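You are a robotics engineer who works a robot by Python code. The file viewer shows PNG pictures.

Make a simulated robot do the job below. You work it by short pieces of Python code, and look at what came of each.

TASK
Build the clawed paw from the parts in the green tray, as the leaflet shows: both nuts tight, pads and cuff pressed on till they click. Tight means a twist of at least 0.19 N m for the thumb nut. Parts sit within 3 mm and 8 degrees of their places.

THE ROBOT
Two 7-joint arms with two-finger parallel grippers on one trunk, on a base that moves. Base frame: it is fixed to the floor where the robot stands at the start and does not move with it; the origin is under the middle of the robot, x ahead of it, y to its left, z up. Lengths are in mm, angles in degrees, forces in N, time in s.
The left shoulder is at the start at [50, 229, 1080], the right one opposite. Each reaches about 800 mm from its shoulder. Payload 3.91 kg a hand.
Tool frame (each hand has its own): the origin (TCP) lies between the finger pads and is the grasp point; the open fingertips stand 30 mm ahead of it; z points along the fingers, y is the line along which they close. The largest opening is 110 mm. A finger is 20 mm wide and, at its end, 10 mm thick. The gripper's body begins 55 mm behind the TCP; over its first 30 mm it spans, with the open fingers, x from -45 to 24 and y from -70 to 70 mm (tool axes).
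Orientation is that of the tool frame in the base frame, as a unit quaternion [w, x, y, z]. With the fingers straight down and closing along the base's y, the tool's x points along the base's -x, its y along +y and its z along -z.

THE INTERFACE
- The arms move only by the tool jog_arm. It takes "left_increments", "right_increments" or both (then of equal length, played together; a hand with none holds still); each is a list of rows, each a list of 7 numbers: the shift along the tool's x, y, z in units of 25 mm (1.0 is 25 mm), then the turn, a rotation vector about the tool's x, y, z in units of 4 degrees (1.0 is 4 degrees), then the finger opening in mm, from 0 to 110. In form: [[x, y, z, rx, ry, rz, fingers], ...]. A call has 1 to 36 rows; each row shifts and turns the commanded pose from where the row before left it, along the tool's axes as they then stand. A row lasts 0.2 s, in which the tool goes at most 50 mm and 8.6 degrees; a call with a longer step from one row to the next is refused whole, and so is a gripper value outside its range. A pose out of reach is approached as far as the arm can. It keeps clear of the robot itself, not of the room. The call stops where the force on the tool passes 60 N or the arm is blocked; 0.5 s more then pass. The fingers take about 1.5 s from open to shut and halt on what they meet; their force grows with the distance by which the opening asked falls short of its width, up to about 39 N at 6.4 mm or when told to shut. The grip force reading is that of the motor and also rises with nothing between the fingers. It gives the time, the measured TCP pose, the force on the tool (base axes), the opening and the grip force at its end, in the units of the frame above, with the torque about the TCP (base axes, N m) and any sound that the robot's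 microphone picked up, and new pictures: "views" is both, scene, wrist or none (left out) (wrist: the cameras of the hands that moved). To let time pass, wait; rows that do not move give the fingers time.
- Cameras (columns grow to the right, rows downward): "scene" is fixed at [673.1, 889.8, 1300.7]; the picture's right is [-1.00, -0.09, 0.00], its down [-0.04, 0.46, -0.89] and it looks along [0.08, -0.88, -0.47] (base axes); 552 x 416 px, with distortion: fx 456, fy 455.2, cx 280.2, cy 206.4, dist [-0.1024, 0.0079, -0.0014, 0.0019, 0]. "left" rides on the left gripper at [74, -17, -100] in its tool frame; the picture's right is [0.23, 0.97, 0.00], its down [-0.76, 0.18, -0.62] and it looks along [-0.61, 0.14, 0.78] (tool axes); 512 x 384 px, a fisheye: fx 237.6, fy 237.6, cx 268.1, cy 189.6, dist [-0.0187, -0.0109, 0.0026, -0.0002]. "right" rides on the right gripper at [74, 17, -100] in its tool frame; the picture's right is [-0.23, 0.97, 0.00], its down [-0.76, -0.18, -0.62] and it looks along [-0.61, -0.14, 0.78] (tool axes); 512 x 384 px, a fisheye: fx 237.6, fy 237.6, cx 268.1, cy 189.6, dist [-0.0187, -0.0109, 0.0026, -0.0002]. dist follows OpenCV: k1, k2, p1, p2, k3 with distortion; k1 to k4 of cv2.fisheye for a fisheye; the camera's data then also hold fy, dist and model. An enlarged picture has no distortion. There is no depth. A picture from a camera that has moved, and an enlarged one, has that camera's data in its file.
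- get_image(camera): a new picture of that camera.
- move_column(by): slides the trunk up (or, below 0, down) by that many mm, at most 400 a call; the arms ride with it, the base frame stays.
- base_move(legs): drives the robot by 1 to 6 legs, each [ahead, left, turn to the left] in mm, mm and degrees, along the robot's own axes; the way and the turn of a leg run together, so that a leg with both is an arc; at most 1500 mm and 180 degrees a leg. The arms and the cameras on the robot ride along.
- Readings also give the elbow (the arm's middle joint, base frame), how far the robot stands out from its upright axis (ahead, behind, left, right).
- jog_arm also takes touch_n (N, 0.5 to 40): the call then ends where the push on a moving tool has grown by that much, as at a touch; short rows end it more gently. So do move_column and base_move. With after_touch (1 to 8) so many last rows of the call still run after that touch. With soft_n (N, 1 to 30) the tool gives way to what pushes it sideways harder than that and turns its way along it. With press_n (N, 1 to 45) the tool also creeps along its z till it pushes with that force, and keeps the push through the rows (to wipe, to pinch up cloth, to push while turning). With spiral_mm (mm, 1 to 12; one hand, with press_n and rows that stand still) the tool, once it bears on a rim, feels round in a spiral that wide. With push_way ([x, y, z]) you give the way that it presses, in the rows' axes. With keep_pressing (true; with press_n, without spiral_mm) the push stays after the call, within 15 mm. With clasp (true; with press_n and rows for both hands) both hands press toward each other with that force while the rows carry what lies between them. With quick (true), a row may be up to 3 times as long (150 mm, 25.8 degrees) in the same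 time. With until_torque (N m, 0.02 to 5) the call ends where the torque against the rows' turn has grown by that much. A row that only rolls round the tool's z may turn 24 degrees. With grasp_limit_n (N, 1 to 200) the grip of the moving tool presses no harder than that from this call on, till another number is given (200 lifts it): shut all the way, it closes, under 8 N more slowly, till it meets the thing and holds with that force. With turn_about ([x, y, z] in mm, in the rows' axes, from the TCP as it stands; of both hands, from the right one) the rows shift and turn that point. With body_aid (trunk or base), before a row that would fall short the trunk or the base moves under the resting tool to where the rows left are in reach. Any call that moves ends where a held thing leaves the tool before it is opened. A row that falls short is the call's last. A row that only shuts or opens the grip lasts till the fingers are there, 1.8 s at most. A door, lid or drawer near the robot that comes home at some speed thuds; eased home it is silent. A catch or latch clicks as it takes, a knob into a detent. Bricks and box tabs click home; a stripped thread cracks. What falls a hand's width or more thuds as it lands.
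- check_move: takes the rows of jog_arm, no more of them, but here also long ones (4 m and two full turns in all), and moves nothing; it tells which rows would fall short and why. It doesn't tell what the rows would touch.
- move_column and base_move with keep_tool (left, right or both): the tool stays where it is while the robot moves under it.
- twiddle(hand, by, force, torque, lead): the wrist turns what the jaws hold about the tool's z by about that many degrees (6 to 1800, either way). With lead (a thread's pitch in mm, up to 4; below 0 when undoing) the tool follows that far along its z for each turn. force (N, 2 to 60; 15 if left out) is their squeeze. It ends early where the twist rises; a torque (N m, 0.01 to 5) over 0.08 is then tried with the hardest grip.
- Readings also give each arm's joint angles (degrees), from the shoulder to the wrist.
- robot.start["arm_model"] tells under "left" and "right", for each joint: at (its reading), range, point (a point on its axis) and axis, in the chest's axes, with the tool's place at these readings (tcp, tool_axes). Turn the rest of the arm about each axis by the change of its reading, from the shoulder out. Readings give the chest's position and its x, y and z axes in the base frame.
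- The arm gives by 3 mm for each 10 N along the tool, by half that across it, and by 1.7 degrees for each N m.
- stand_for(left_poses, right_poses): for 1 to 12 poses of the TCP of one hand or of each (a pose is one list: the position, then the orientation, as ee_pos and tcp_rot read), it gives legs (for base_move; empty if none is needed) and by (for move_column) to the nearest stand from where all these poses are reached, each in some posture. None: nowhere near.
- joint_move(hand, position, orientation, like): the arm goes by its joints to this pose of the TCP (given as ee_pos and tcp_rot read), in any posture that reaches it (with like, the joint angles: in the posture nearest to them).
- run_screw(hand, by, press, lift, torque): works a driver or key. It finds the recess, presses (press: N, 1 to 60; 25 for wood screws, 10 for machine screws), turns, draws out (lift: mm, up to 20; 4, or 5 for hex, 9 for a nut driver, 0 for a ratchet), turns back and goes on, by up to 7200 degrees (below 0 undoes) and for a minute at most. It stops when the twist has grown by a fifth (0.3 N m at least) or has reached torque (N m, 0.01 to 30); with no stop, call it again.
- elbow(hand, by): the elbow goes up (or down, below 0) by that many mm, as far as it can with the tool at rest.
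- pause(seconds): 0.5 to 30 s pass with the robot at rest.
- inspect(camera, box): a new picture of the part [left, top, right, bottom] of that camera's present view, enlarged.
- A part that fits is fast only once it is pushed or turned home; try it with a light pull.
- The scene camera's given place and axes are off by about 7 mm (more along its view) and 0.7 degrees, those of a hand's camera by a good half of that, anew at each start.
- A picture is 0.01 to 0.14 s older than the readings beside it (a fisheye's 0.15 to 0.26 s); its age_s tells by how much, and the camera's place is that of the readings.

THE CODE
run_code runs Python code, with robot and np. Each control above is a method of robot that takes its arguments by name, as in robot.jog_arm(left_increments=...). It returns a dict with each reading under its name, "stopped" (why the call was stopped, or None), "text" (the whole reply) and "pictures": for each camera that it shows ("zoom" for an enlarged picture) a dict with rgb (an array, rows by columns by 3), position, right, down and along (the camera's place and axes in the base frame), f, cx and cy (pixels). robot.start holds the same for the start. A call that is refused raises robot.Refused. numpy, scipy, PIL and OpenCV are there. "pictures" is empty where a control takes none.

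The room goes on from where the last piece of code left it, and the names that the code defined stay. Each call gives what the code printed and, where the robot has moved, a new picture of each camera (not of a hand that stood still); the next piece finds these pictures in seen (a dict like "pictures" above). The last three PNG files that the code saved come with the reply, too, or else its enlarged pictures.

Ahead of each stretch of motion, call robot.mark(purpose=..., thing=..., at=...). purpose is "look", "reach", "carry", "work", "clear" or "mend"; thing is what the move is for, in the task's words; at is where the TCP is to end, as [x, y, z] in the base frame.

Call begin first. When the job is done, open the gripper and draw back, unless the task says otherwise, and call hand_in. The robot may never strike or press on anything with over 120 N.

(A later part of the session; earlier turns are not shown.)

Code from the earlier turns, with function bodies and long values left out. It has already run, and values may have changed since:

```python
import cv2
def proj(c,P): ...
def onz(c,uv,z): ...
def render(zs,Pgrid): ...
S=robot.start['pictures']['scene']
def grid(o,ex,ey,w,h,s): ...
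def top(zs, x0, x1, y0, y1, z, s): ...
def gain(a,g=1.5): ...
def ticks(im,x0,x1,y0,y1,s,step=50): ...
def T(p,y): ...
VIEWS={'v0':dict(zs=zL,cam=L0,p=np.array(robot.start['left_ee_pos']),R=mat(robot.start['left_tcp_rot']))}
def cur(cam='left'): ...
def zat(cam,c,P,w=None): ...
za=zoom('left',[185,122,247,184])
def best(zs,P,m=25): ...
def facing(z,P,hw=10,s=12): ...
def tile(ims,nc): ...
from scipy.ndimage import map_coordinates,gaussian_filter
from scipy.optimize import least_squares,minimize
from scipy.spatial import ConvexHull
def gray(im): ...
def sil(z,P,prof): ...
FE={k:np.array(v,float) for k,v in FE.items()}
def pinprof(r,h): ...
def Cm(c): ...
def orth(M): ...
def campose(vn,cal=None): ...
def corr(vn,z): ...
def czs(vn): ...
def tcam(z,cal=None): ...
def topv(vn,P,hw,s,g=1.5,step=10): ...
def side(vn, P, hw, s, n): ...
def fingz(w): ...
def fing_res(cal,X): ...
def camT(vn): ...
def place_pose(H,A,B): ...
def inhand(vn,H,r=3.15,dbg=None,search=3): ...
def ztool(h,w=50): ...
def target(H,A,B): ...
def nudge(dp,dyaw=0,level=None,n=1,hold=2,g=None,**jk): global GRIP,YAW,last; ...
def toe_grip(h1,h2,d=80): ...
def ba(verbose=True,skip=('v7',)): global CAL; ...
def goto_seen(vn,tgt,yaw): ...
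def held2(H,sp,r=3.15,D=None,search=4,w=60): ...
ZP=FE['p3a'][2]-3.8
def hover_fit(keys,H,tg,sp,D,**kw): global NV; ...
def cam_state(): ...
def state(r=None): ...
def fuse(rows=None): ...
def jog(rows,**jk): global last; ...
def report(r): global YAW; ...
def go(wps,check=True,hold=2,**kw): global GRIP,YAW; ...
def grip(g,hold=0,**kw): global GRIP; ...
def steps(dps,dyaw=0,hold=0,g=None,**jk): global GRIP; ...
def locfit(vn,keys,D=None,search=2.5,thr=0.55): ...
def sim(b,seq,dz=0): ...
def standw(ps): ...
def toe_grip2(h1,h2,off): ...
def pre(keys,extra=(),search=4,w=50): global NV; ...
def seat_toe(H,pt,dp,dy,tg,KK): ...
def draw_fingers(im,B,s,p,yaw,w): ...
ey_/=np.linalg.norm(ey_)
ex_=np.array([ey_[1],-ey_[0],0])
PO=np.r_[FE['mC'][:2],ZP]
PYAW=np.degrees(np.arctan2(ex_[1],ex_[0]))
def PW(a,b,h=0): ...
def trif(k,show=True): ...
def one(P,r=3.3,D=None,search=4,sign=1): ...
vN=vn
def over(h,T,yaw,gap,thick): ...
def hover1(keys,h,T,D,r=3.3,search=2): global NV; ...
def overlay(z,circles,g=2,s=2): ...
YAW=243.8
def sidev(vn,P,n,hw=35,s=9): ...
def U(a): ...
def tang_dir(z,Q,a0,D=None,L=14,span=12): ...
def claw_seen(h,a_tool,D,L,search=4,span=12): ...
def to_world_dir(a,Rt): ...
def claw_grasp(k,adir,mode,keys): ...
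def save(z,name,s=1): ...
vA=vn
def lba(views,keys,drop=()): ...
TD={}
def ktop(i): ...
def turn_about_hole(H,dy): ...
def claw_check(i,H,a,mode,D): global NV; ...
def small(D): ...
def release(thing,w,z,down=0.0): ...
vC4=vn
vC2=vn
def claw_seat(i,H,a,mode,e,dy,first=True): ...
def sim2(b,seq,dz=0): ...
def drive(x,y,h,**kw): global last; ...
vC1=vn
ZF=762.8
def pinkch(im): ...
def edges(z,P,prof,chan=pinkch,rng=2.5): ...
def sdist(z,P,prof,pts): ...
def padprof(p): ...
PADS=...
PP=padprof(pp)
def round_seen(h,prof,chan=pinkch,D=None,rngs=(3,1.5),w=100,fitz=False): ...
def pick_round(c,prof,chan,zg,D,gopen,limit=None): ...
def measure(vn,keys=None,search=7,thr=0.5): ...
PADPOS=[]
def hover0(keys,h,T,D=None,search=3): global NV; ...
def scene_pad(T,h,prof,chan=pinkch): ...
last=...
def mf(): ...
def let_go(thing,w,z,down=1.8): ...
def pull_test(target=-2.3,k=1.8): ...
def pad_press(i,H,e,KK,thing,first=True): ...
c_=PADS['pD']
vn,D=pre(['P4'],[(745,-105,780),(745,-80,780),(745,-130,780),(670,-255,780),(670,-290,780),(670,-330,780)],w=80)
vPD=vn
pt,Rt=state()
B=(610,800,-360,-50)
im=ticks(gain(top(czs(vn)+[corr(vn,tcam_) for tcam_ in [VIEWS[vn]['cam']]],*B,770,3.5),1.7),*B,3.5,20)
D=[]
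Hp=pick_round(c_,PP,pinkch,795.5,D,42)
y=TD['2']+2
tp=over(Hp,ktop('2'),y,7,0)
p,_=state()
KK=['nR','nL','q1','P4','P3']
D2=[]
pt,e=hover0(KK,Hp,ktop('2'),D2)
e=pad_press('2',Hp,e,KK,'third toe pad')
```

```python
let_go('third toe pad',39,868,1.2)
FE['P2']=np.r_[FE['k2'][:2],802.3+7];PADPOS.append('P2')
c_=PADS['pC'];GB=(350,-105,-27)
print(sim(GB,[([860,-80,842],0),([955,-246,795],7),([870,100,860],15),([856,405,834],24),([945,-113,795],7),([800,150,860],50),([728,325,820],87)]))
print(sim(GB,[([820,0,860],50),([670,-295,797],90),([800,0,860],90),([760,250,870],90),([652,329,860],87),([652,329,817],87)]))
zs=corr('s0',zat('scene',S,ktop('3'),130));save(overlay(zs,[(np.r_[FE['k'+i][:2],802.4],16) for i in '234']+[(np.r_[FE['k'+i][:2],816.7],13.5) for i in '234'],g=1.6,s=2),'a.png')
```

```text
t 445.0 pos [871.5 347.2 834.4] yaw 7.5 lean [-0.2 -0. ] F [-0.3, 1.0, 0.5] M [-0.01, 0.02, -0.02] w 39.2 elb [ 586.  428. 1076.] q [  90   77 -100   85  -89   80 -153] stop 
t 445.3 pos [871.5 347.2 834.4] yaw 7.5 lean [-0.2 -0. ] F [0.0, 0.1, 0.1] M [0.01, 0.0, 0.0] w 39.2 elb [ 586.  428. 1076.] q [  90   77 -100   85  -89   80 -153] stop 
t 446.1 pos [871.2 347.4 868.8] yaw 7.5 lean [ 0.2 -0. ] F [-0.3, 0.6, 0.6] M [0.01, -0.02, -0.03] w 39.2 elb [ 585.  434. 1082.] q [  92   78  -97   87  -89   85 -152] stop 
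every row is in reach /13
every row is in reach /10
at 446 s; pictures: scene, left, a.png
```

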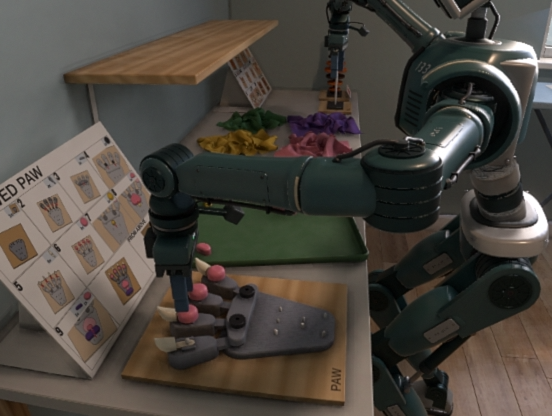

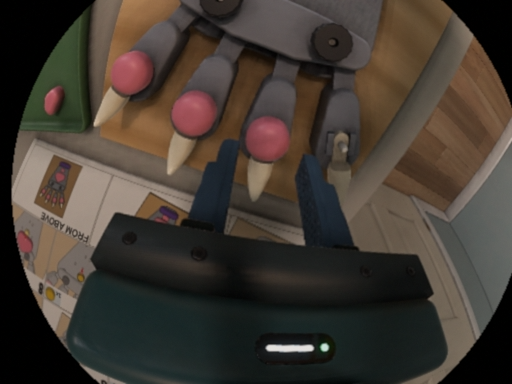

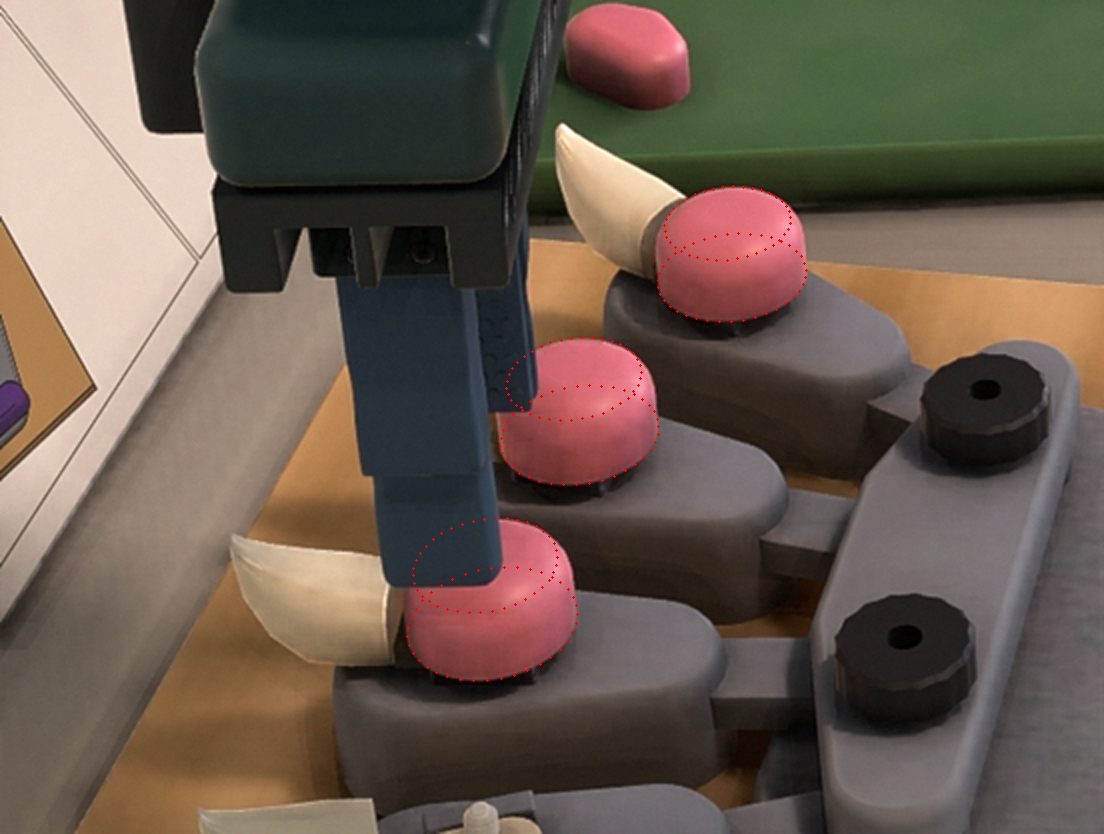

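```python
robot.mark(purpose='reach',thing='fourth toe pad',at=[c_[0],c_[1],795.5])
go([([852,200,864],16),([839,90,840],22)],v=38,g=42,hold=0)
drive(*GB)
go([([c_[0]-8,c_[1]+14,824],7),([c_[0],c_[1],816],7)],v=36)
c=cur('left');VIEWS['vq']=dict(zs=[zat('left',c,(945,-113,770),60)],cam=c)
D=[];Hp=pick_round(c_,PP,pinkch,795.5,D,42)
y=TD['1']+4;tp=over(Hp,ktop('1'),y,7,0);p,_=state()
robot.mark(purpose='carry',thing='fourth toe pad',at=[tp[0],tp[1],834.6])
go([([p[0]-4,p[1]+4,826],YAW),([865,0,848],12),([835,230,874],22),([tp[0]-10,tp[1]-30,872],y-1),([tp[0]-2,tp[1]-2,862],y),(tp,y)],v=40)
KK=['nL','P4','P3','P2'];D2=[];pt,e=hover0(KK,Hp,ktop('1'),D2)
save(tile([cv2.resize(d,(220,220)) for d in D]+D2,8),'a.png');save(scene_pad(ktop('1'),Hp,PP),'b.png')
```

```text
t 448.3 pos [838.4  89.6 840.3] yaw 22.0 lean [0.  0.1] F [0.5, 0.1, -0.2] M [0.01, 0.02, -0.01] w 41.8 elb [ 685.  342. 1075.] q [ 89  53 -98 104 -93  81 -94] stop 
t 449.9 pos [865.6 -93.1 840.8] yaw 7.0 lean [0.2 0.1] F [-0.8, 0.9, -0.2] M [-0.04, 0.01, 0.03] w 41.8 elb [ 786.  192. 1076.] q [ 89  53 -98 104 -93  81 -94] stop 
[349.3, -106.8, -26.5] [349.9, -108.6, 1084.5]
t 451.9 pos [ 956.1 -246.7  816.6] yaw 7.0 lean [0.  0.1] F [-0.4, 0.4, -0.2] M [-0.06, 0.02, 0.02] w 41.8 elb [ 800.    7. 1054.] q [  84   18  -96   54  -90   81 -110] stop 
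  round in tool [-1.53  1.44 53.85] n 80 med 0.06
t 453.2 pos [ 957.  -245.3  795.6] yaw 7.0 lean [0. 0.] F [0.1, -0.5, 1.0] M [0.02, 0.01, -0.01] w 41.8 elb [ 799.    3. 1041.] q [  82   17  -96   52  -91   79 -111] stop 
  round in tool [ 0.5   0.62 32.68] n 80 med 0.03
t 454.2 pos [ 956.8 -245.4  795.7] yaw 7.0 lean [0.1 0.1] F [-0.3, -0.3, 0.2] M [0.0, 0.0, 0.01] w 30.0 elb [ 799.    3. 1041.] q [  82   17  -96   52  -91   79 -111] stop 
  round in tool [ 0.46  0.37 32.68] n 75 med 0.06
t 458.7 pos [857.6 404.7 849.5] yaw 25.8 lean [0.1 0.1] F [-0.6, 0.8, -0.6] M [0.0, 0.01, 0.02] w 30.0 elb [ 559.  378. 1077.] q [  92  109  -99   81  -90   83 -156] stop 
  view v66 3 [-0.09 -0.91  1.57 -0.02 -0.01  0.03] max res 0.09
  tool [858.24 404.13 849.14] lean [0.21 0.17] err [-1.28  0.27 -5.39]
at 459 s; pictures: scene, right, left, a.png, b.png
```

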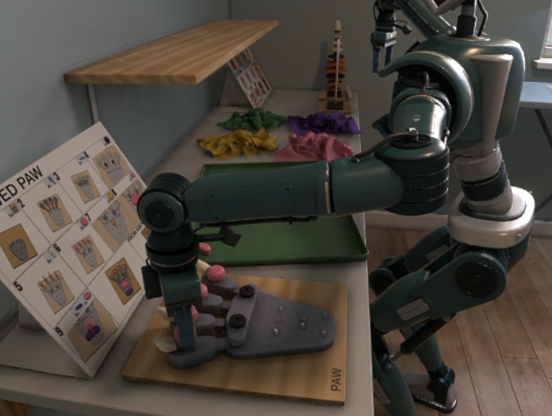

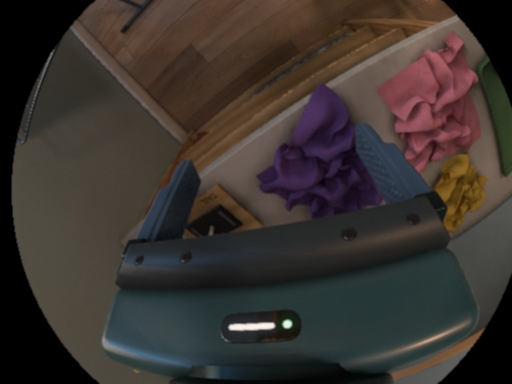

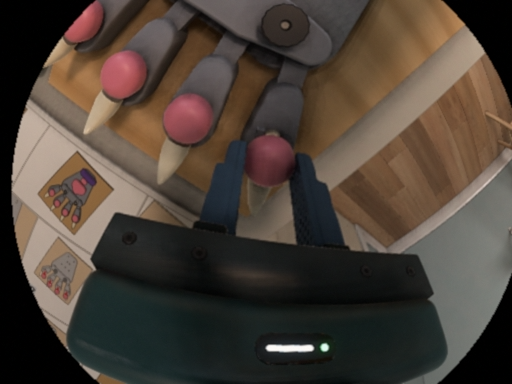

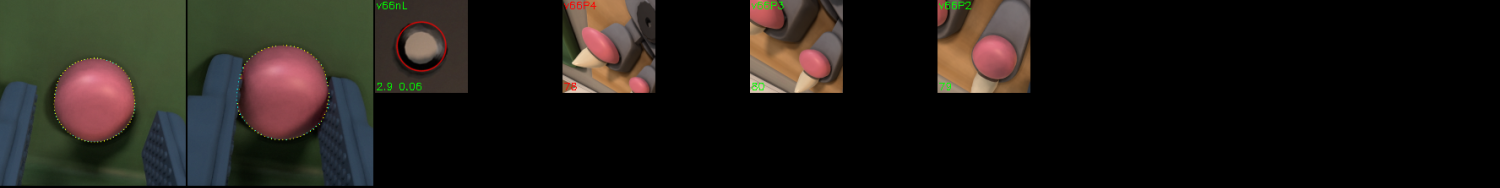

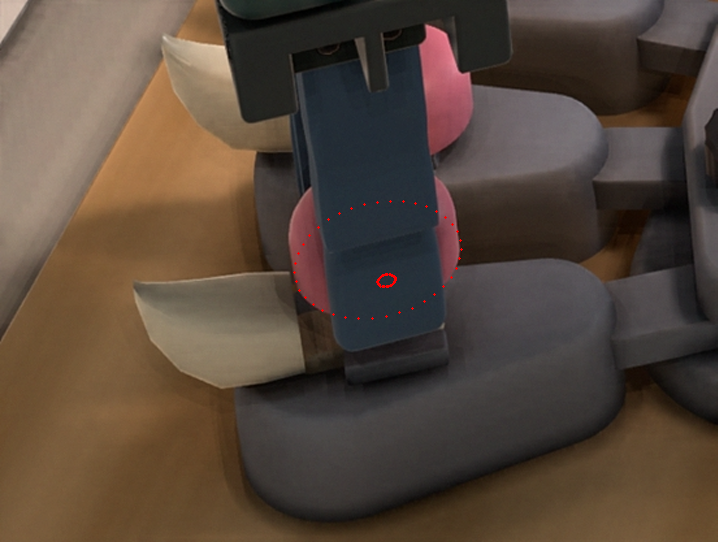

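```python
e=pad_press('1',Hp,e,KK,'fourth toe pad');save(scene_pad(ktop('1'),Hp,PP),'b.png');print(last['right_ee_pos'],last['right_contact_force'],onz(corr('s0',S),(335,109),772))
```

```text
t 459.6 pos [857.1 404.3 845.6] yaw 25.7 lean [0.1 0.1] F [-0.2, 0.2, -1.1] M [0.03, 0.0, 0.02] w 30.0 elb [ 559.  379. 1076.] q [  92  109 -100   81  -90   82 -155] stop 
  view v67 4 [-0.31 -0.07 -0.   -0.02  0.01  0.07] max res 0.27
  tool [856.95 404.15 846.12] lean [0.05 0.21] err [ 0.1   0.23 -2.38]
t 462.4 pos [856.9 404.6 832.9] yaw 25.7 lean [0.2 0.2] F [1.0, 2.6, 11.0] M [-0.01, -0.01, -0.06] w 30.0 elb [ 560.  379. 1076.] q [  91  109 -101   81  -89   80 -156] stop 
    ['heard: snap']
  pressed [ 1.01  2.63 11.1 ] True
t 463.5 pos [856.9 404.8 837.5] yaw 25.7 lean [0.2 0.2] F [3.3, 0.3, -2.4] M [0.0, -0.14, -0.01] w 30.0 elb [ 564.  376. 1074.] q [  91  109 -101   81  -89   80 -156] stop 
  pull [ 2.39  0.66 -2.33] raised 5.5
  view v68 4 [-0.67 -0.23 -0.   -0.02  0.01  0.04] max res 0.23
  tool [856.79 404.63 835.63] lean [0.29 0.28] err [ 0.13 -0.29  8.11]
[459.6, -769.7, 1015.0] [-0.3, -0.1, 0.6] [  608.03861349 -1006.24436349   772.        ]
at 464 s; pictures: scene, left, b.png
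```

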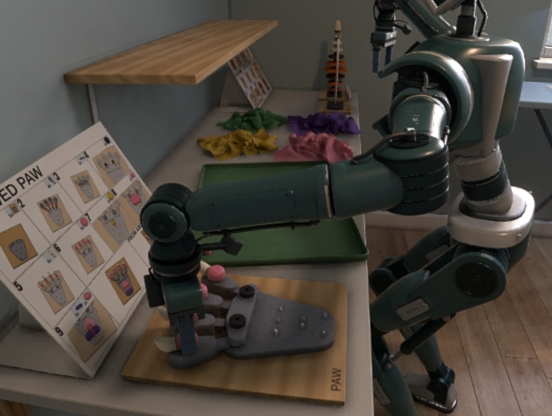

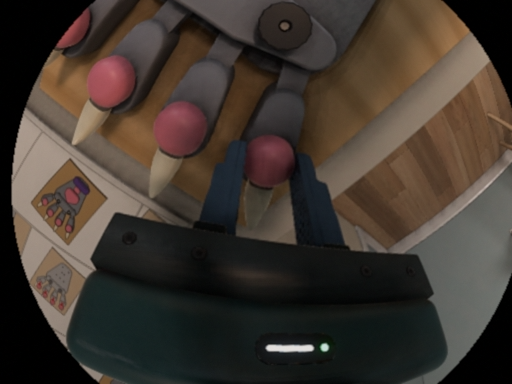

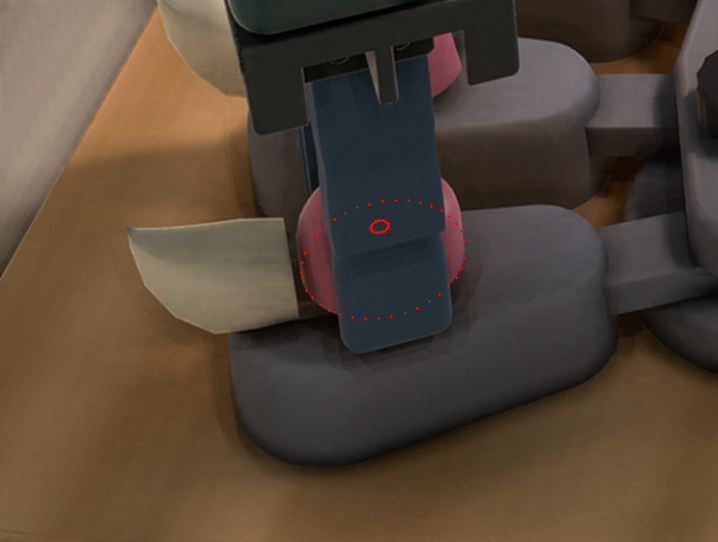

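```python
let_go('fourth toe pad',39,868,1.3)
FE['P1']=np.r_[FE['k1'][:2],802.3+7];PADPOS.append('P1')
def sqprof(p): R,h=p;return [(R-0.8,0),(R,1),(R,h-1.2),(R-1.2,h)]
sq=np.array([12,12.5]);SQ=np.array([945,-114.]);views=['s0','v1','v2','v17','v21',vN,vA,vC2,'vq']
for rng in (4,2,1.2):
    dat=[]
    for vn in views:
        z=best(czs(vn),np.r_[SQ,770],m=50)
        if z is None: continue
        E,pm=edges(z,np.r_[SQ,ZF],sqprof(sq),rng=rng)
        if len(E)>45: dat.append((vn,z,E,pm))
    o=least_squares(lambda x:np.concatenate([sdist(z,np.r_[x[2:],ZF],sqprof(x[:2]),E)/pm for vn,z,E,pm in dat]),np.r_[sq,SQ],loss='cauchy',f_scale=0.3);sq=o.x[:2];SQ=o.x[2:]
print(sq,SQ,np.median(abs(o.fun)));SP=sqprof(sq)
ims=[]
for vn,z,E,pm in dat:
    im=gain(z['rgb']).copy();E2,_=sil(z,np.r_[SQ,ZF],SP)
    for e_ in E2: cv2.circle(im,tuple(np.round(e_).astype(int)),0,(0,255,255),-1)
    w=int(np.ptp(E2,axis=0).max()*1.25);im=cv2.resize(cv2.getRectSubPix(im,(w,w),tuple(map(float,E2.mean(0)))),(200,200),interpolation=cv2.INTER_AREA);cv2.putText(im,vn,(1,10),0,0.4,(255,255,0));ims.append(im)
save(tile(ims,7),'a.png')
```

```text
t 464.3 pos [856.7 404.8 834.3] yaw 25.7 lean [0.2 0.2] F [-0.3, 0.6, -0.4] M [0.0, 0.02, 0.0] w 38.8 elb [ 564.  376. 1076.] q [  91  109 -101   80  -89   80 -156] stop 
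t 464.6 pos [856.6 404.9 834.3] yaw 25.7 lean [0.1 0.2] F [0.7, -0.7, 0.2] M [0.02, 0.0, 0.01] w 38.8 elb [ 564.  376. 1076.] q [  91  109 -101   80  -89   80 -156] stop 
t 465.5 pos [856.2 404.6 867.5] yaw 25.7 lean [-0.  -0.1] F [-0.4, 0.1, 0.3] M [0.0, 0.02, 0.0] w 38.8 elb [ 558.  378. 1079.] q [  90  110  -95   81  -89   86 -156] stop 
[11.96670076 11.87719288] [ 947.1324241  -113.52052717] 0.13523846000977136
at 465 s; pictures: scene, left, a.png
```

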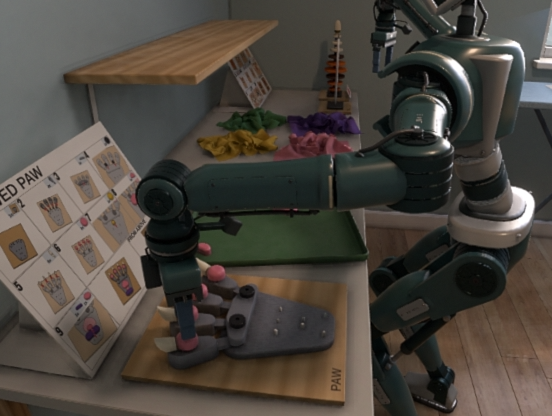

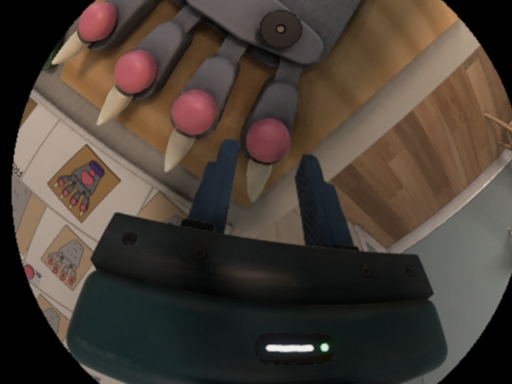

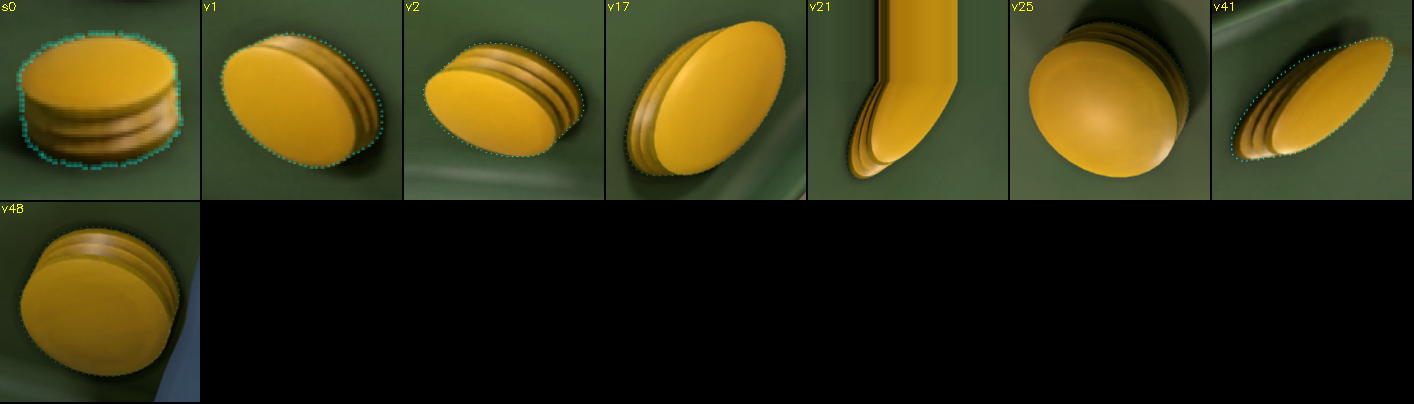

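```python
robot.mark(purpose='reach',thing='squeaker',at=[SQ[0],SQ[1],795.5])
go([([868,200,866],18),([895,20,840],10),([SQ[0]-4,SQ[1]+10,824],7),([SQ[0],SQ[1],814],7)],v=40,g=35)
D=[];Hs=pick_round(SQ,SP,pinkch,795.8,D,35)
TS=FE['mC']+[0,0,3.5];y=PYAW+90;tp=over(Hs,TS,y,4,0);p,_=state()
robot.mark(purpose='carry',thing='squeaker',at=[tp[0],tp[1],ZP+Hs[2]])
go([([p[0]-4,p[1]+4,826],YAW+1),([835,90,848],45),([738,270,850],y-6),([tp[0],tp[1]-3,838],y),(tp,y)],v=40)
KK=['mR','cL','cR','uL','uR','nR','P4','P3'];D2=[];pt,e=hover0(KK,Hs,TS,D2)
save(tile([cv2.resize(d,(220,220)) for d in D]+D2,6),'a.png');save(scene_pad(TS,Hs,SP),'b.png')
```

```text
t 469.2 pos [ 948.1 -114.1  815.3] yaw 7.2 lean [-0.2  0. ] F [0.0, -0.8, 0.3] M [0.02, -0.01, -0.01] w 35.2 elb [ 802.  141. 1065.] q [  85   43  -97   79  -91   79 -109] stop 
  round in tool [ 2.16  1.44 52.55] n 80 med 0.05
t 470.3 pos [ 946.6 -112.8  795.8] yaw 7.2 lean [-0.1  0. ] F [0.9, 0.0, 0.9] M [0.0, 0.0, -0.01] w 35.2 elb [ 799.  142. 1053.] q [  83   43  -98   79  -92   77 -109] stop 
  round in tool [ 0.06 -0.21 32.94] n 80 med 0.07
t 471.3 pos [ 947.  -112.8  795.9] yaw 7.3 lean [-0.2  0. ] F [0.1, -0.5, -0.1] M [-0.01, 0.01, 0.01] w 22.9 elb [ 799.  142. 1053.] q [  83   43  -98   79  -92   77 -109] stop 
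  round in tool [-0.21  0.11 32.94] n 68 med 0.06
t 475.0 pos [728.6 325.7 826.3] yaw 87.1 lean [0.1 0. ] F [-0.3, -0.1, -0.5] M [0.02, 0.03, -0.01] w 22.9 elb [ 442.  378. 1080.] q [  89  131 -103  118  -96   78  -79] stop 
  view v69 8 [ 0.9  -0.6   0.16 -0.03 -0.04  0.13] max res 0.25
  tool [730.05 325.59 825.17] lean [0.12 0.03] err [-1.63 -0.57 -1.72]
at 475 s; pictures: scene, left, a.png, b.png
```

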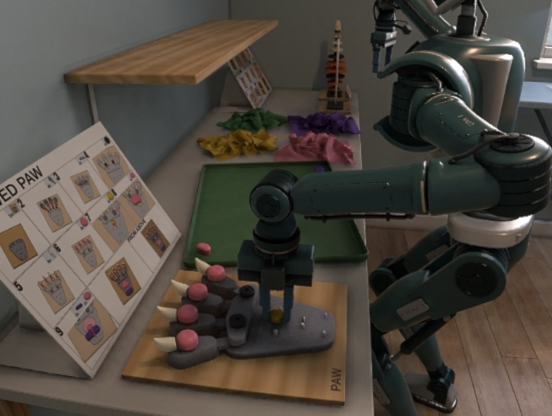

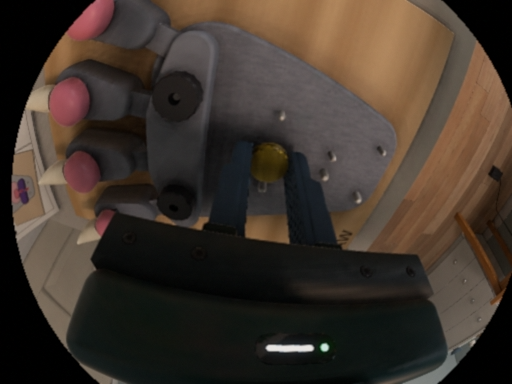

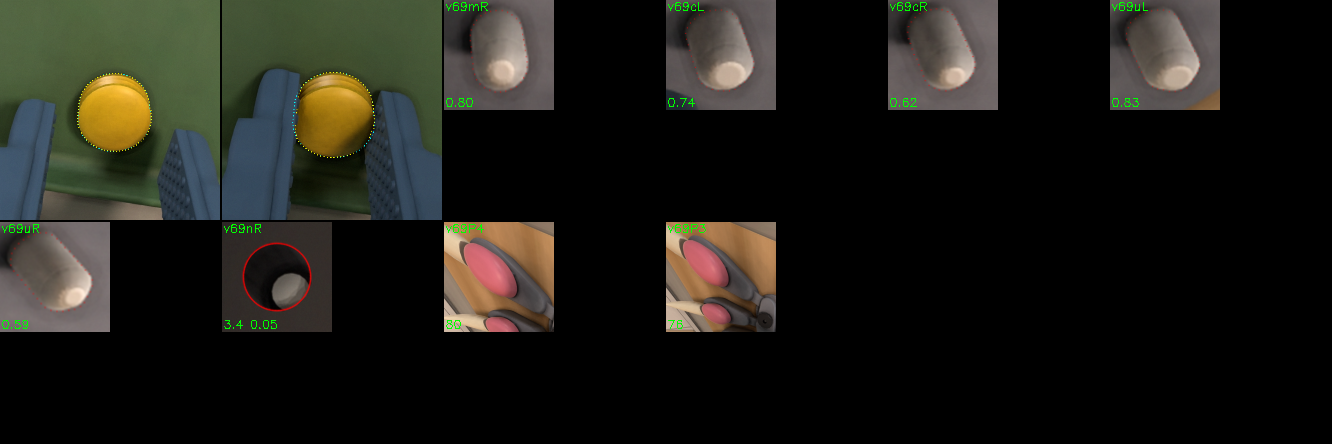

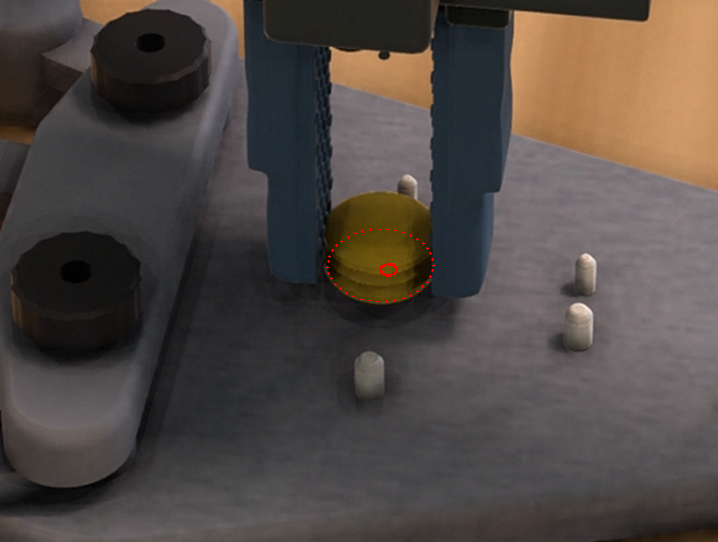

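```python
KK=['mR','mL','cL','cR','uL','uR','nR']
steps([[e[0]*.85,e[1]*.85,0]],hold=2);pt,e=hover0(KK,Hs,TS)
if np.hypot(*e[:2])<1.1:
    d=e[2]-7-1.5
    steps([[e[0]*.7,e[1]*.7,-0.4]]+[[0,0,(d+0.4)/7]]*7,hold=3,touch_n=10);print(mf())
    pt,e=hover0(KK,Hs,TS)
save(scene_pad(TS,Hs,SP),'b.png')
```

```text
t 475.7 pos [728.6 325.2 825.2] yaw 87.1 lean [0.1 0. ] F [1.2, 0.2, 0.2] M [0.0, -0.01, -0.01] w 22.9 elb [ 437.  376. 1084.] q [  89  132 -103  118  -96   78  -79] stop 
  view v70 7 [ 0.79 -1.19  0.63 -0.02 -0.03  0.06] max res 0.1
  tool [728.67 324.92 825.37] lean [0.16 0.14] err [-0.27  0.03 -1.93]
t 478.1 pos [728.  325.2 815.3] yaw 87.1 lean [0.2 0.1] F [-0.3, -0.8, 2.8] M [-0.04, 0.03, -0.03] w 22.9 elb [ 443.  380. 1080.] q [  89  131 -105  118  -97   76  -79] stop 
[-0.33  0.28  2.82]
  view v71 7 [ 1.51 -0.89  0.21 -0.01 -0.03  0.06] max res 0.17
  tool [728.56 325.01 816.76] lean [0.21 0.08] err [-0.19 -0.02  6.68]
at 478 s; pictures: scene, left, b.png
```

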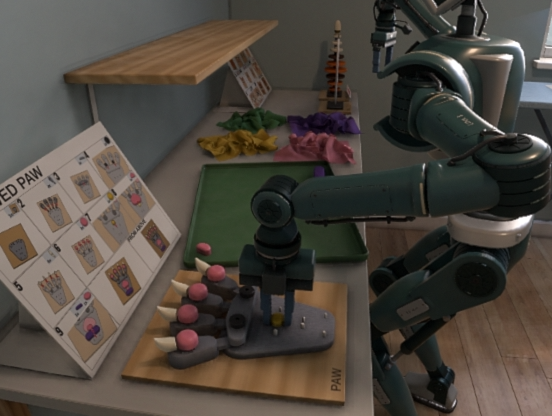

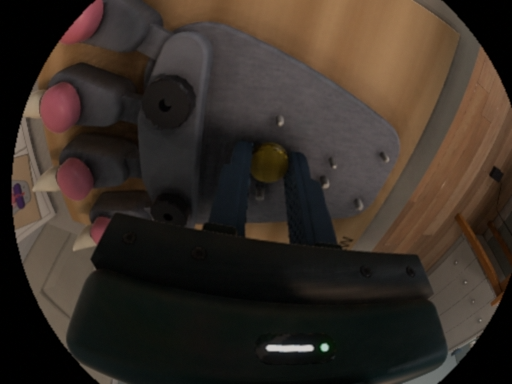

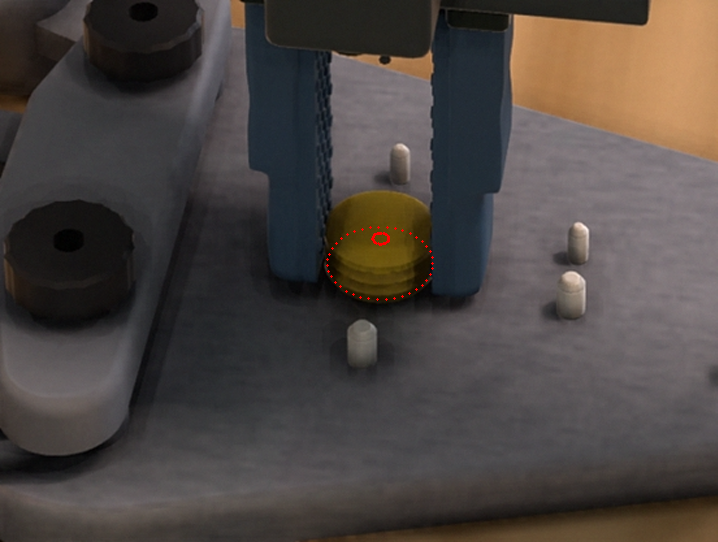

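```python
release('squeaker',31,850)
# board corners in palm coordinates
def topP(zs,a0,a1,b0,b1,z,s): return render(zs,grid(PW(a1,b1)*[1,1,0]+[0,0,z],-ey_,-ex_,b1-b0,a1-a0,s))
ZB=ZP-14
im=gain(topP(czs('v1')+czs('v2'),-130,240,-150,150,ZB,3))
src=za['rgb'][::-1,::-1];g_=gray(src)
c0=np.array([[279,183],[797,251],[683,771],[198,698]])/2.
# refine the drawn board's corners by its dark outline
L=[]
for i in range(4):
    a,b=c0[i],c0[(i+1)%4];n=np.array([(b-a)[1],-(b-a)[0]]);n/=np.linalg.norm(n);P=[]
    for t in np.linspace(.05,.95,40):
        q=a+(b-a)*t;tt=np.linspace(-4,4,81);pr=map_coordinates(g_,[q[1]+n[1]*tt,q[0]+n[0]*tt],order=3);P.append(q+n*tt[pr.argmin()])
    v=cv2.fitLine(np.array(P,np.float32),cv2.DIST_HUBER,0,.01,.01).ravel();L.append(np.cross([v[2],v[3],1],[v[2]+v[0],v[3]+v[1],1]))
cc=np.array([np.cross(L[i-1],L[i]) for i in range(4)]);cc=cc[:,:2]/cc[:,2:];print(cc)
Hh=cv2.getPerspectiveTransform(cc.astype(np.float32),np.float32([[60,60],[840,60],[840,1020],[60,1020]]))
LF=cv2.warpPerspective(np.ascontiguousarray(src),Hh,(900,1110),flags=cv2.INTER_CUBIC)
save(np.hstack([im,gain(LF)])[:,:,:],'a.png')
```

```text
t 478.7 pos [728.3 325.2 816.6] yaw 87.1 lean [0.2 0.1] F [0.6, -0.7, -0.8] M [0.0, 0.01, -0.01] w 31.0 elb [ 438.  380. 1078.] q [  89  131 -105  118  -97   76  -79] stop 
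t 479.7 pos [728.1 325.6 849.7] yaw 87.0 lean [0.1 0. ] F [-0.4, -0.4, -0.1] M [0.01, 0.01, 0.0] w 31.0 elb [ 432.  375. 1083.] q [ 89 133 -98 120 -94  82 -79] stop 
[[139.51388142  91.16214544]
 [397.04423422 125.54181322]
 [339.91862842 385.07242606]
 [ 99.11862241 348.6545792 ]]
at 480 s; pictures: scene, left, a.png
```

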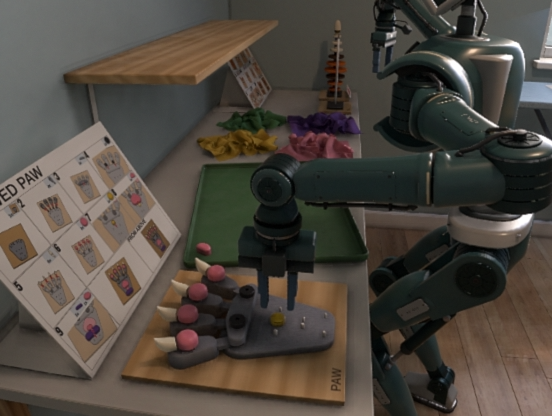

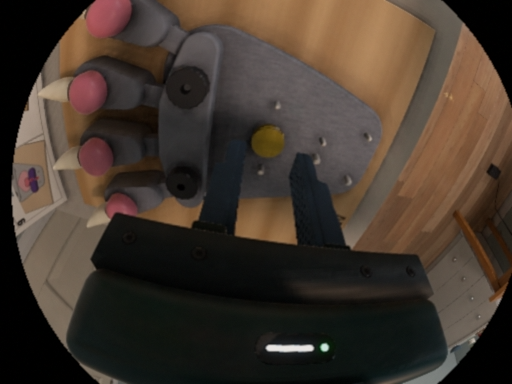

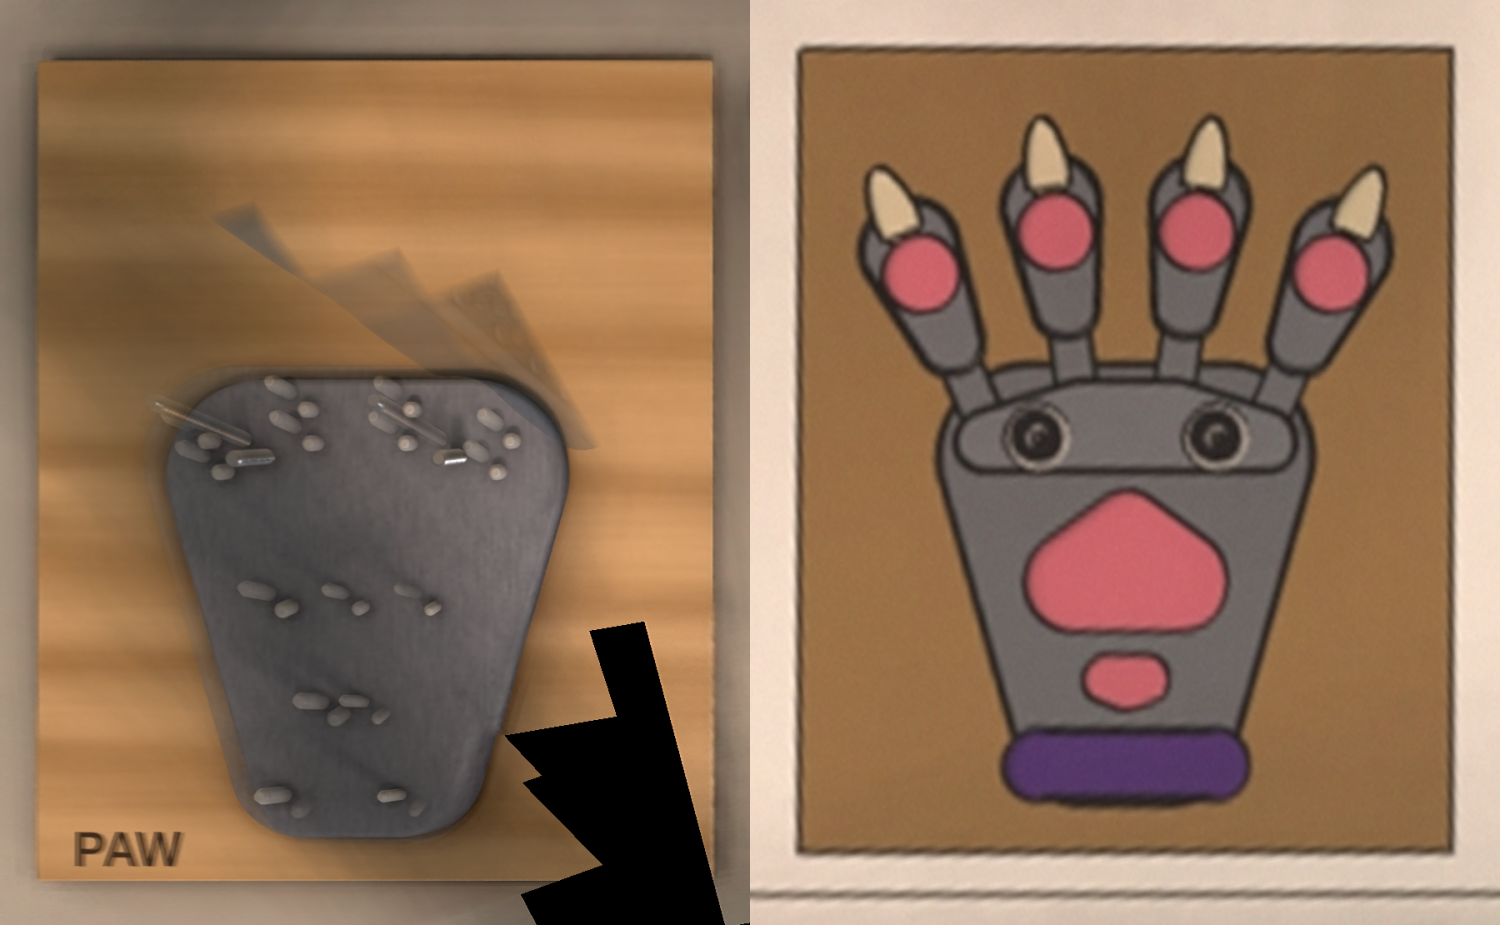

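```python
from scipy import ndimage as ndi
def pc_(P): return np.array([(P-PO)@ex_,(P-PO)@ey_])
f=LF.astype(float);rg=(f[...,0]-f[...,1])
lab,n=ndi.label(rg>0.5*np.percentile(rg[rg>60],60)+0.5*5) if False else ndi.label((rg>48)&(f[...,2]>f[...,1]*0.85))
bl=[]
for i in range(1,n+1):
    m=lab==i
    if m.sum()>1500: yy,xx=np.nonzero(m);bl.append((xx.mean(),yy.mean(),m.sum(),xx.min(),xx.max(),yy.min(),yy.max(),i));print(np.round(bl[-1],1))
m=ndi.binary_opening((f[...,2]>f[...,1]*1.35)&(f[...,2]>45),iterations=3);yy,xx=np.nonzero(m);print('cuff',xx.mean(),yy.mean(),xx.min(),xx.max(),yy.min(),yy.max());cuffc=(xx.mean(),yy.mean())
tp_=sorted([b for b in bl if b[1]<400],key=lambda b:b[0])
print([np.round(pc_(FE['k'+i]),1) for i in '1234'])
gl=gray(LF)
def prof_min(x0,x1,y0,y1):
    p=gl[y0:y1,x0:x1].mean(1);i=p.argmin();return y0+i+0.5*(p[i-1]-p[i+1])/(p[i-1]-2*p[i]+p[i+1])
print('lines: board',prof_min(200,700,50,70),prof_min(200,700,1010,1030),'bar rear',prof_min(330,570,555,580),'bar front',prof_min(430,470,450,470),'main rear',prof_min(410,490,745,770),'apex',prof_min(447,455,575,600),'carpal front',prof_min(430,470,772,795),'carpal tip',prof_min(447,455,840,862),'cuff front',prof_min(380,520,865,888),'cuff rear',prof_min(345,365,945,975))
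save(cv2.resize(gain(LF[420:1000,200:700]),None,fx=2,fy=2,interpolation=cv2.INTER_CUBIC),'a.png')
```

```text
[3.674e+02 2.782e+02 5.152e+03 3.270e+02 4.070e+02 2.370e+02 3.180e+02
 1.000e+00]
[5.369e+02 2.782e+02 5.109e+03 4.970e+02 5.760e+02 2.370e+02 3.190e+02
 2.000e+00]
[2.060e+02 3.285e+02 5.263e+03 1.660e+02 2.460e+02 2.870e+02 3.690e+02
 3.000e+00]
[6.982e+02 3.286e+02 5.080e+03 6.590e+02 7.370e+02 2.880e+02 3.690e+02
 4.000e+00]
[4.5220e+02 6.8550e+02 2.7321e+04 3.3700e+02 5.6700e+02 5.9400e+02
 7.5300e+02 5.0000e+00]
[ 451.7  816.4 3998.   406.   496.   791.   845.     6. ]
cuff 451.9536447455555 917.2715093474607 309 594 879 956
[array([124. ,  85.7]), array([141. ,  29.3]), array([141.2, -28. ]), array([124.2, -84.7])]
lines: board 59.969174243367796 1019.9028268551236 bar rear 565.4873267326733 bar front 456.3013698630137 main rear 758.8265007320645 apex 587.8 carpal front 784.069587628866 carpal tip 852.3303571428571 cuff front 877.0905224787364 cuff rear 957.589430894309
at 480 s; pictures: a.png
```

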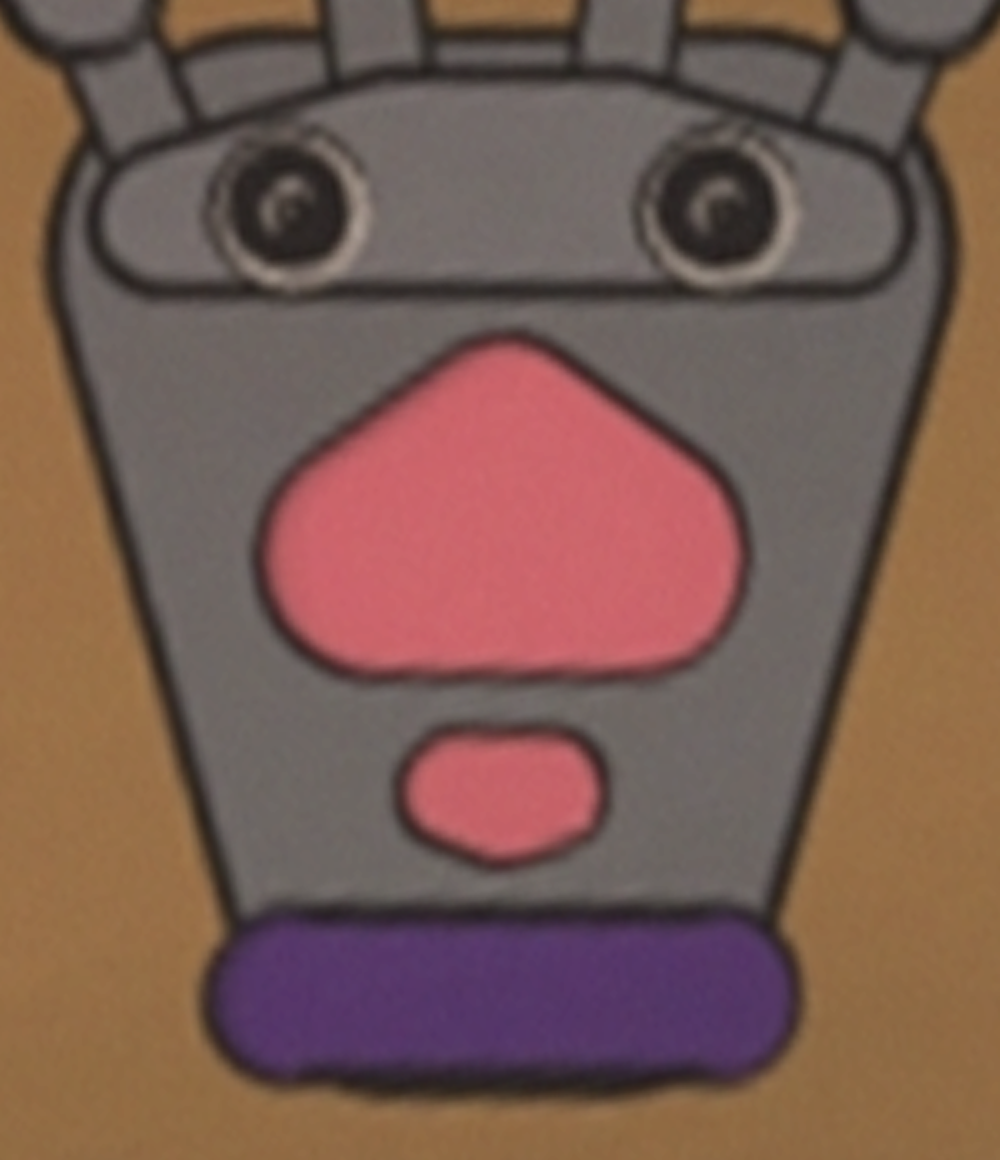

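```python
TH=np.linspace(0,2*np.pi,48,endpoint=False);CS=np.c_[np.cos(TH),np.sin(TH)]
def cloud(circ,prof):
    """circles (a,b,r); prof (inset,height)"""
    return np.vstack([np.c_[np.array([a,b])+max(r-d,0.3)*CS,np.full(48,h)] for a,b,r in circ for d,h in prof])
def wpose(X,x,y,th,z):
    c,s=np.cos(np.radians(th)),np.sin(np.radians(th));return np.c_[x+c*X[:,0]-s*X[:,1],y+s*X[:,0]+c*X[:,1],z+X[:,2]]
def silX(z,X,n=120):
    uv=proj(z,X);H=uv[ConvexHull(uv).vertices];H=np.vstack([H,H[:1]]);s=np.r_[0,np.cumsum(np.linalg.norm(np.diff(H,axis=0),axis=1))];ss=np.linspace(0,s[-1],n,endpoint=False)
    E=np.c_[np.interp(ss,s,H[:,0]),np.interp(ss,s,H[:,1])];T_=np.roll(E,-1,0)-np.roll(E,1,0);N=np.c_[T_[:,1],-T_[:,0]];return E,N/np.linalg.norm(N,axis=1)[:,None]
def edgesX(z,X,chan,rng,thr=0.25):
    E,N=silX(z,X);pm=z['f']/((X.mean(0)-z['position'])@z['along']);g=gaussian_filter(chan(z['rgb']),0.8)
    t=np.linspace(-rng*pm,rng*pm,61);Y=E[:,None]+N[:,None]*t[None,:,None];h,w=g.shape
    pr=map_coordinates(g,[Y[...,1],Y[...,0]],order=1,mode='nearest');gr=np.clip(-np.gradient(pr,axis=1),0,None)
    ok=(Y[...,0].min(1)>1)&(Y[...,0].max(1)<w-2)&(Y[...,1].min(1)>1)&(Y[...,1].max(1)<h-2)&(pr[:,:8].mean(1)-pr[:,-8:].mean(1)>thr)
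    gr=gr**4+1e-12;return (E+N*((gr*t).sum(1)/gr.sum(1))[:,None])[ok],pm
def sdX(z,X,pts): eq=ConvexHull(proj(z,X)).equations;return (pts@eq[:,:2].T+eq[:,2]).max(1)
def purplech(im): im=im.astype(float);return 1.0*np.log((im[...,2]+8)/(im[...,1]+8))
def m_main(p): r1,b1,a2,r2,h1,d2,h2,d3,h3=p;return cloud([(-22.2+r1,b1,r1),(-22.2+r1,-b1,r1),(a2-r2,0,r2)],[(0,0),(0,h1),(d2,h2),(d3,h3)])
def m_carp(p): r1,b1,a2,r2,h1,d2,h2,d3,h3=p;return cloud([(10.1-r1,b1,r1),(10.1-r1,-b1,r1),(a2+r2,0,r2)],[(0,0),(0,h1),(d2,h2),(d3,h3)])
def m_cuff(p): r1,b1,h1,d2,h2,d3,h3=p;return cloud([(0,b1,r1),(0,-b1,r1)],[(0,0),(0,h1),(d2,h2),(d3,h3)])
def fit_shape(model,p0,pose0,views,chan,rngs=(6,3,1.5,1.2),minn=35):
    x=np.r_[pose0,p0].astype(float)
    for rng in rngs:
        X=wpose(model(x[3:]),*x[:3],ZF);dat=[]
        for vn in views:
            cand=[]
            for z in czs(vn):
                if ((X-z['position'])@z['along']).min()<20: continue
                u=proj(z,X.mean(0));h,w=z['rgb'].shape[:2]
                if not(-100<u[0]<w+100 and -100<u[1]<h+100): continue
                E,pm=edgesX(z,X,chan,rng)
                if len(E)>minn:cand.append((len(E)*pm**0.3,vn,z,E,pm))
            if cand: dat.append(max(cand,key=lambda t:t[0])[1:])
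        def res(x):
            X=wpose(model(x[3:]),*x[:3],ZF);return np.concatenate([sdX(z,X,E)/pm for vn,z,E,pm in dat]+[(x[3:]-p0)/4])
        o=least_squares(res,x,loss='cauchy',f_scale=0.3,diff_step=1e-5,max_nfev=25);x=o.x
    print(np.round(x,2),'med %.2f'%np.median(abs(o.fun)));ims=[];X=wpose(model(x[3:]),*x[:3],ZF)
    for vn,z,E,pm in dat:
        im=gain(z['rgb']).copy();E2,_=silX(z,X);w=int(np.ptp(E2,axis=0).max()*1.2)
        for e_ in E2: cv2.circle(im,tuple(np.round(e_).astype(int)),max(w//250,0),(0,255,255),-1)
        im=cv2.resize(cv2.getRectSubPix(im,(w,w),tuple(map(float,E2.mean(0)))),(185,185),interpolation=cv2.INTER_AREA);cv2.putText(im,vn,(1,10),0,0.4,(255,255,0));ims.append(im)
    return x,ims
xm,i1=fit_shape(m_main,np.array([20,22.2,36,10,13,3,19.5,9,22]),[746,-113,13],['s0','v0','v1','v2',vA,vC1,vPD,'v13'],pinkch)
xc,i2=fit_shape(m_carp,np.array([10,8,-12.8,7,9,2,13,5,14]),[905,99,64],['s0','v1','v2','v21',vA,vC2],pinkch)
xu,i3=fit_shape(m_cuff,np.array([14,36,12,2,16.5,6,18]),[671,-292,0],['s0','v0','v13',vC4,'v39'],purplech)
save(tile(i1+i2+i3,8),'a.png')
```

```text
[ 746.07 -115.53   14.5    21.36   20.55   36.38   18.23   16.1     2.43
   20.39    9.     22.  ] med 0.16
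[906.52 100.47  57.11  10.33   7.73 -13.37   7.69  10.39   1.08  13.14
   5.    14.  ] med 0.11
[ 668.04 -294.78    0.94   14.9    34.13   17.5     1.36   21.06    6.
   18.  ] med 0.11
at 480 s; pictures: a.png
```

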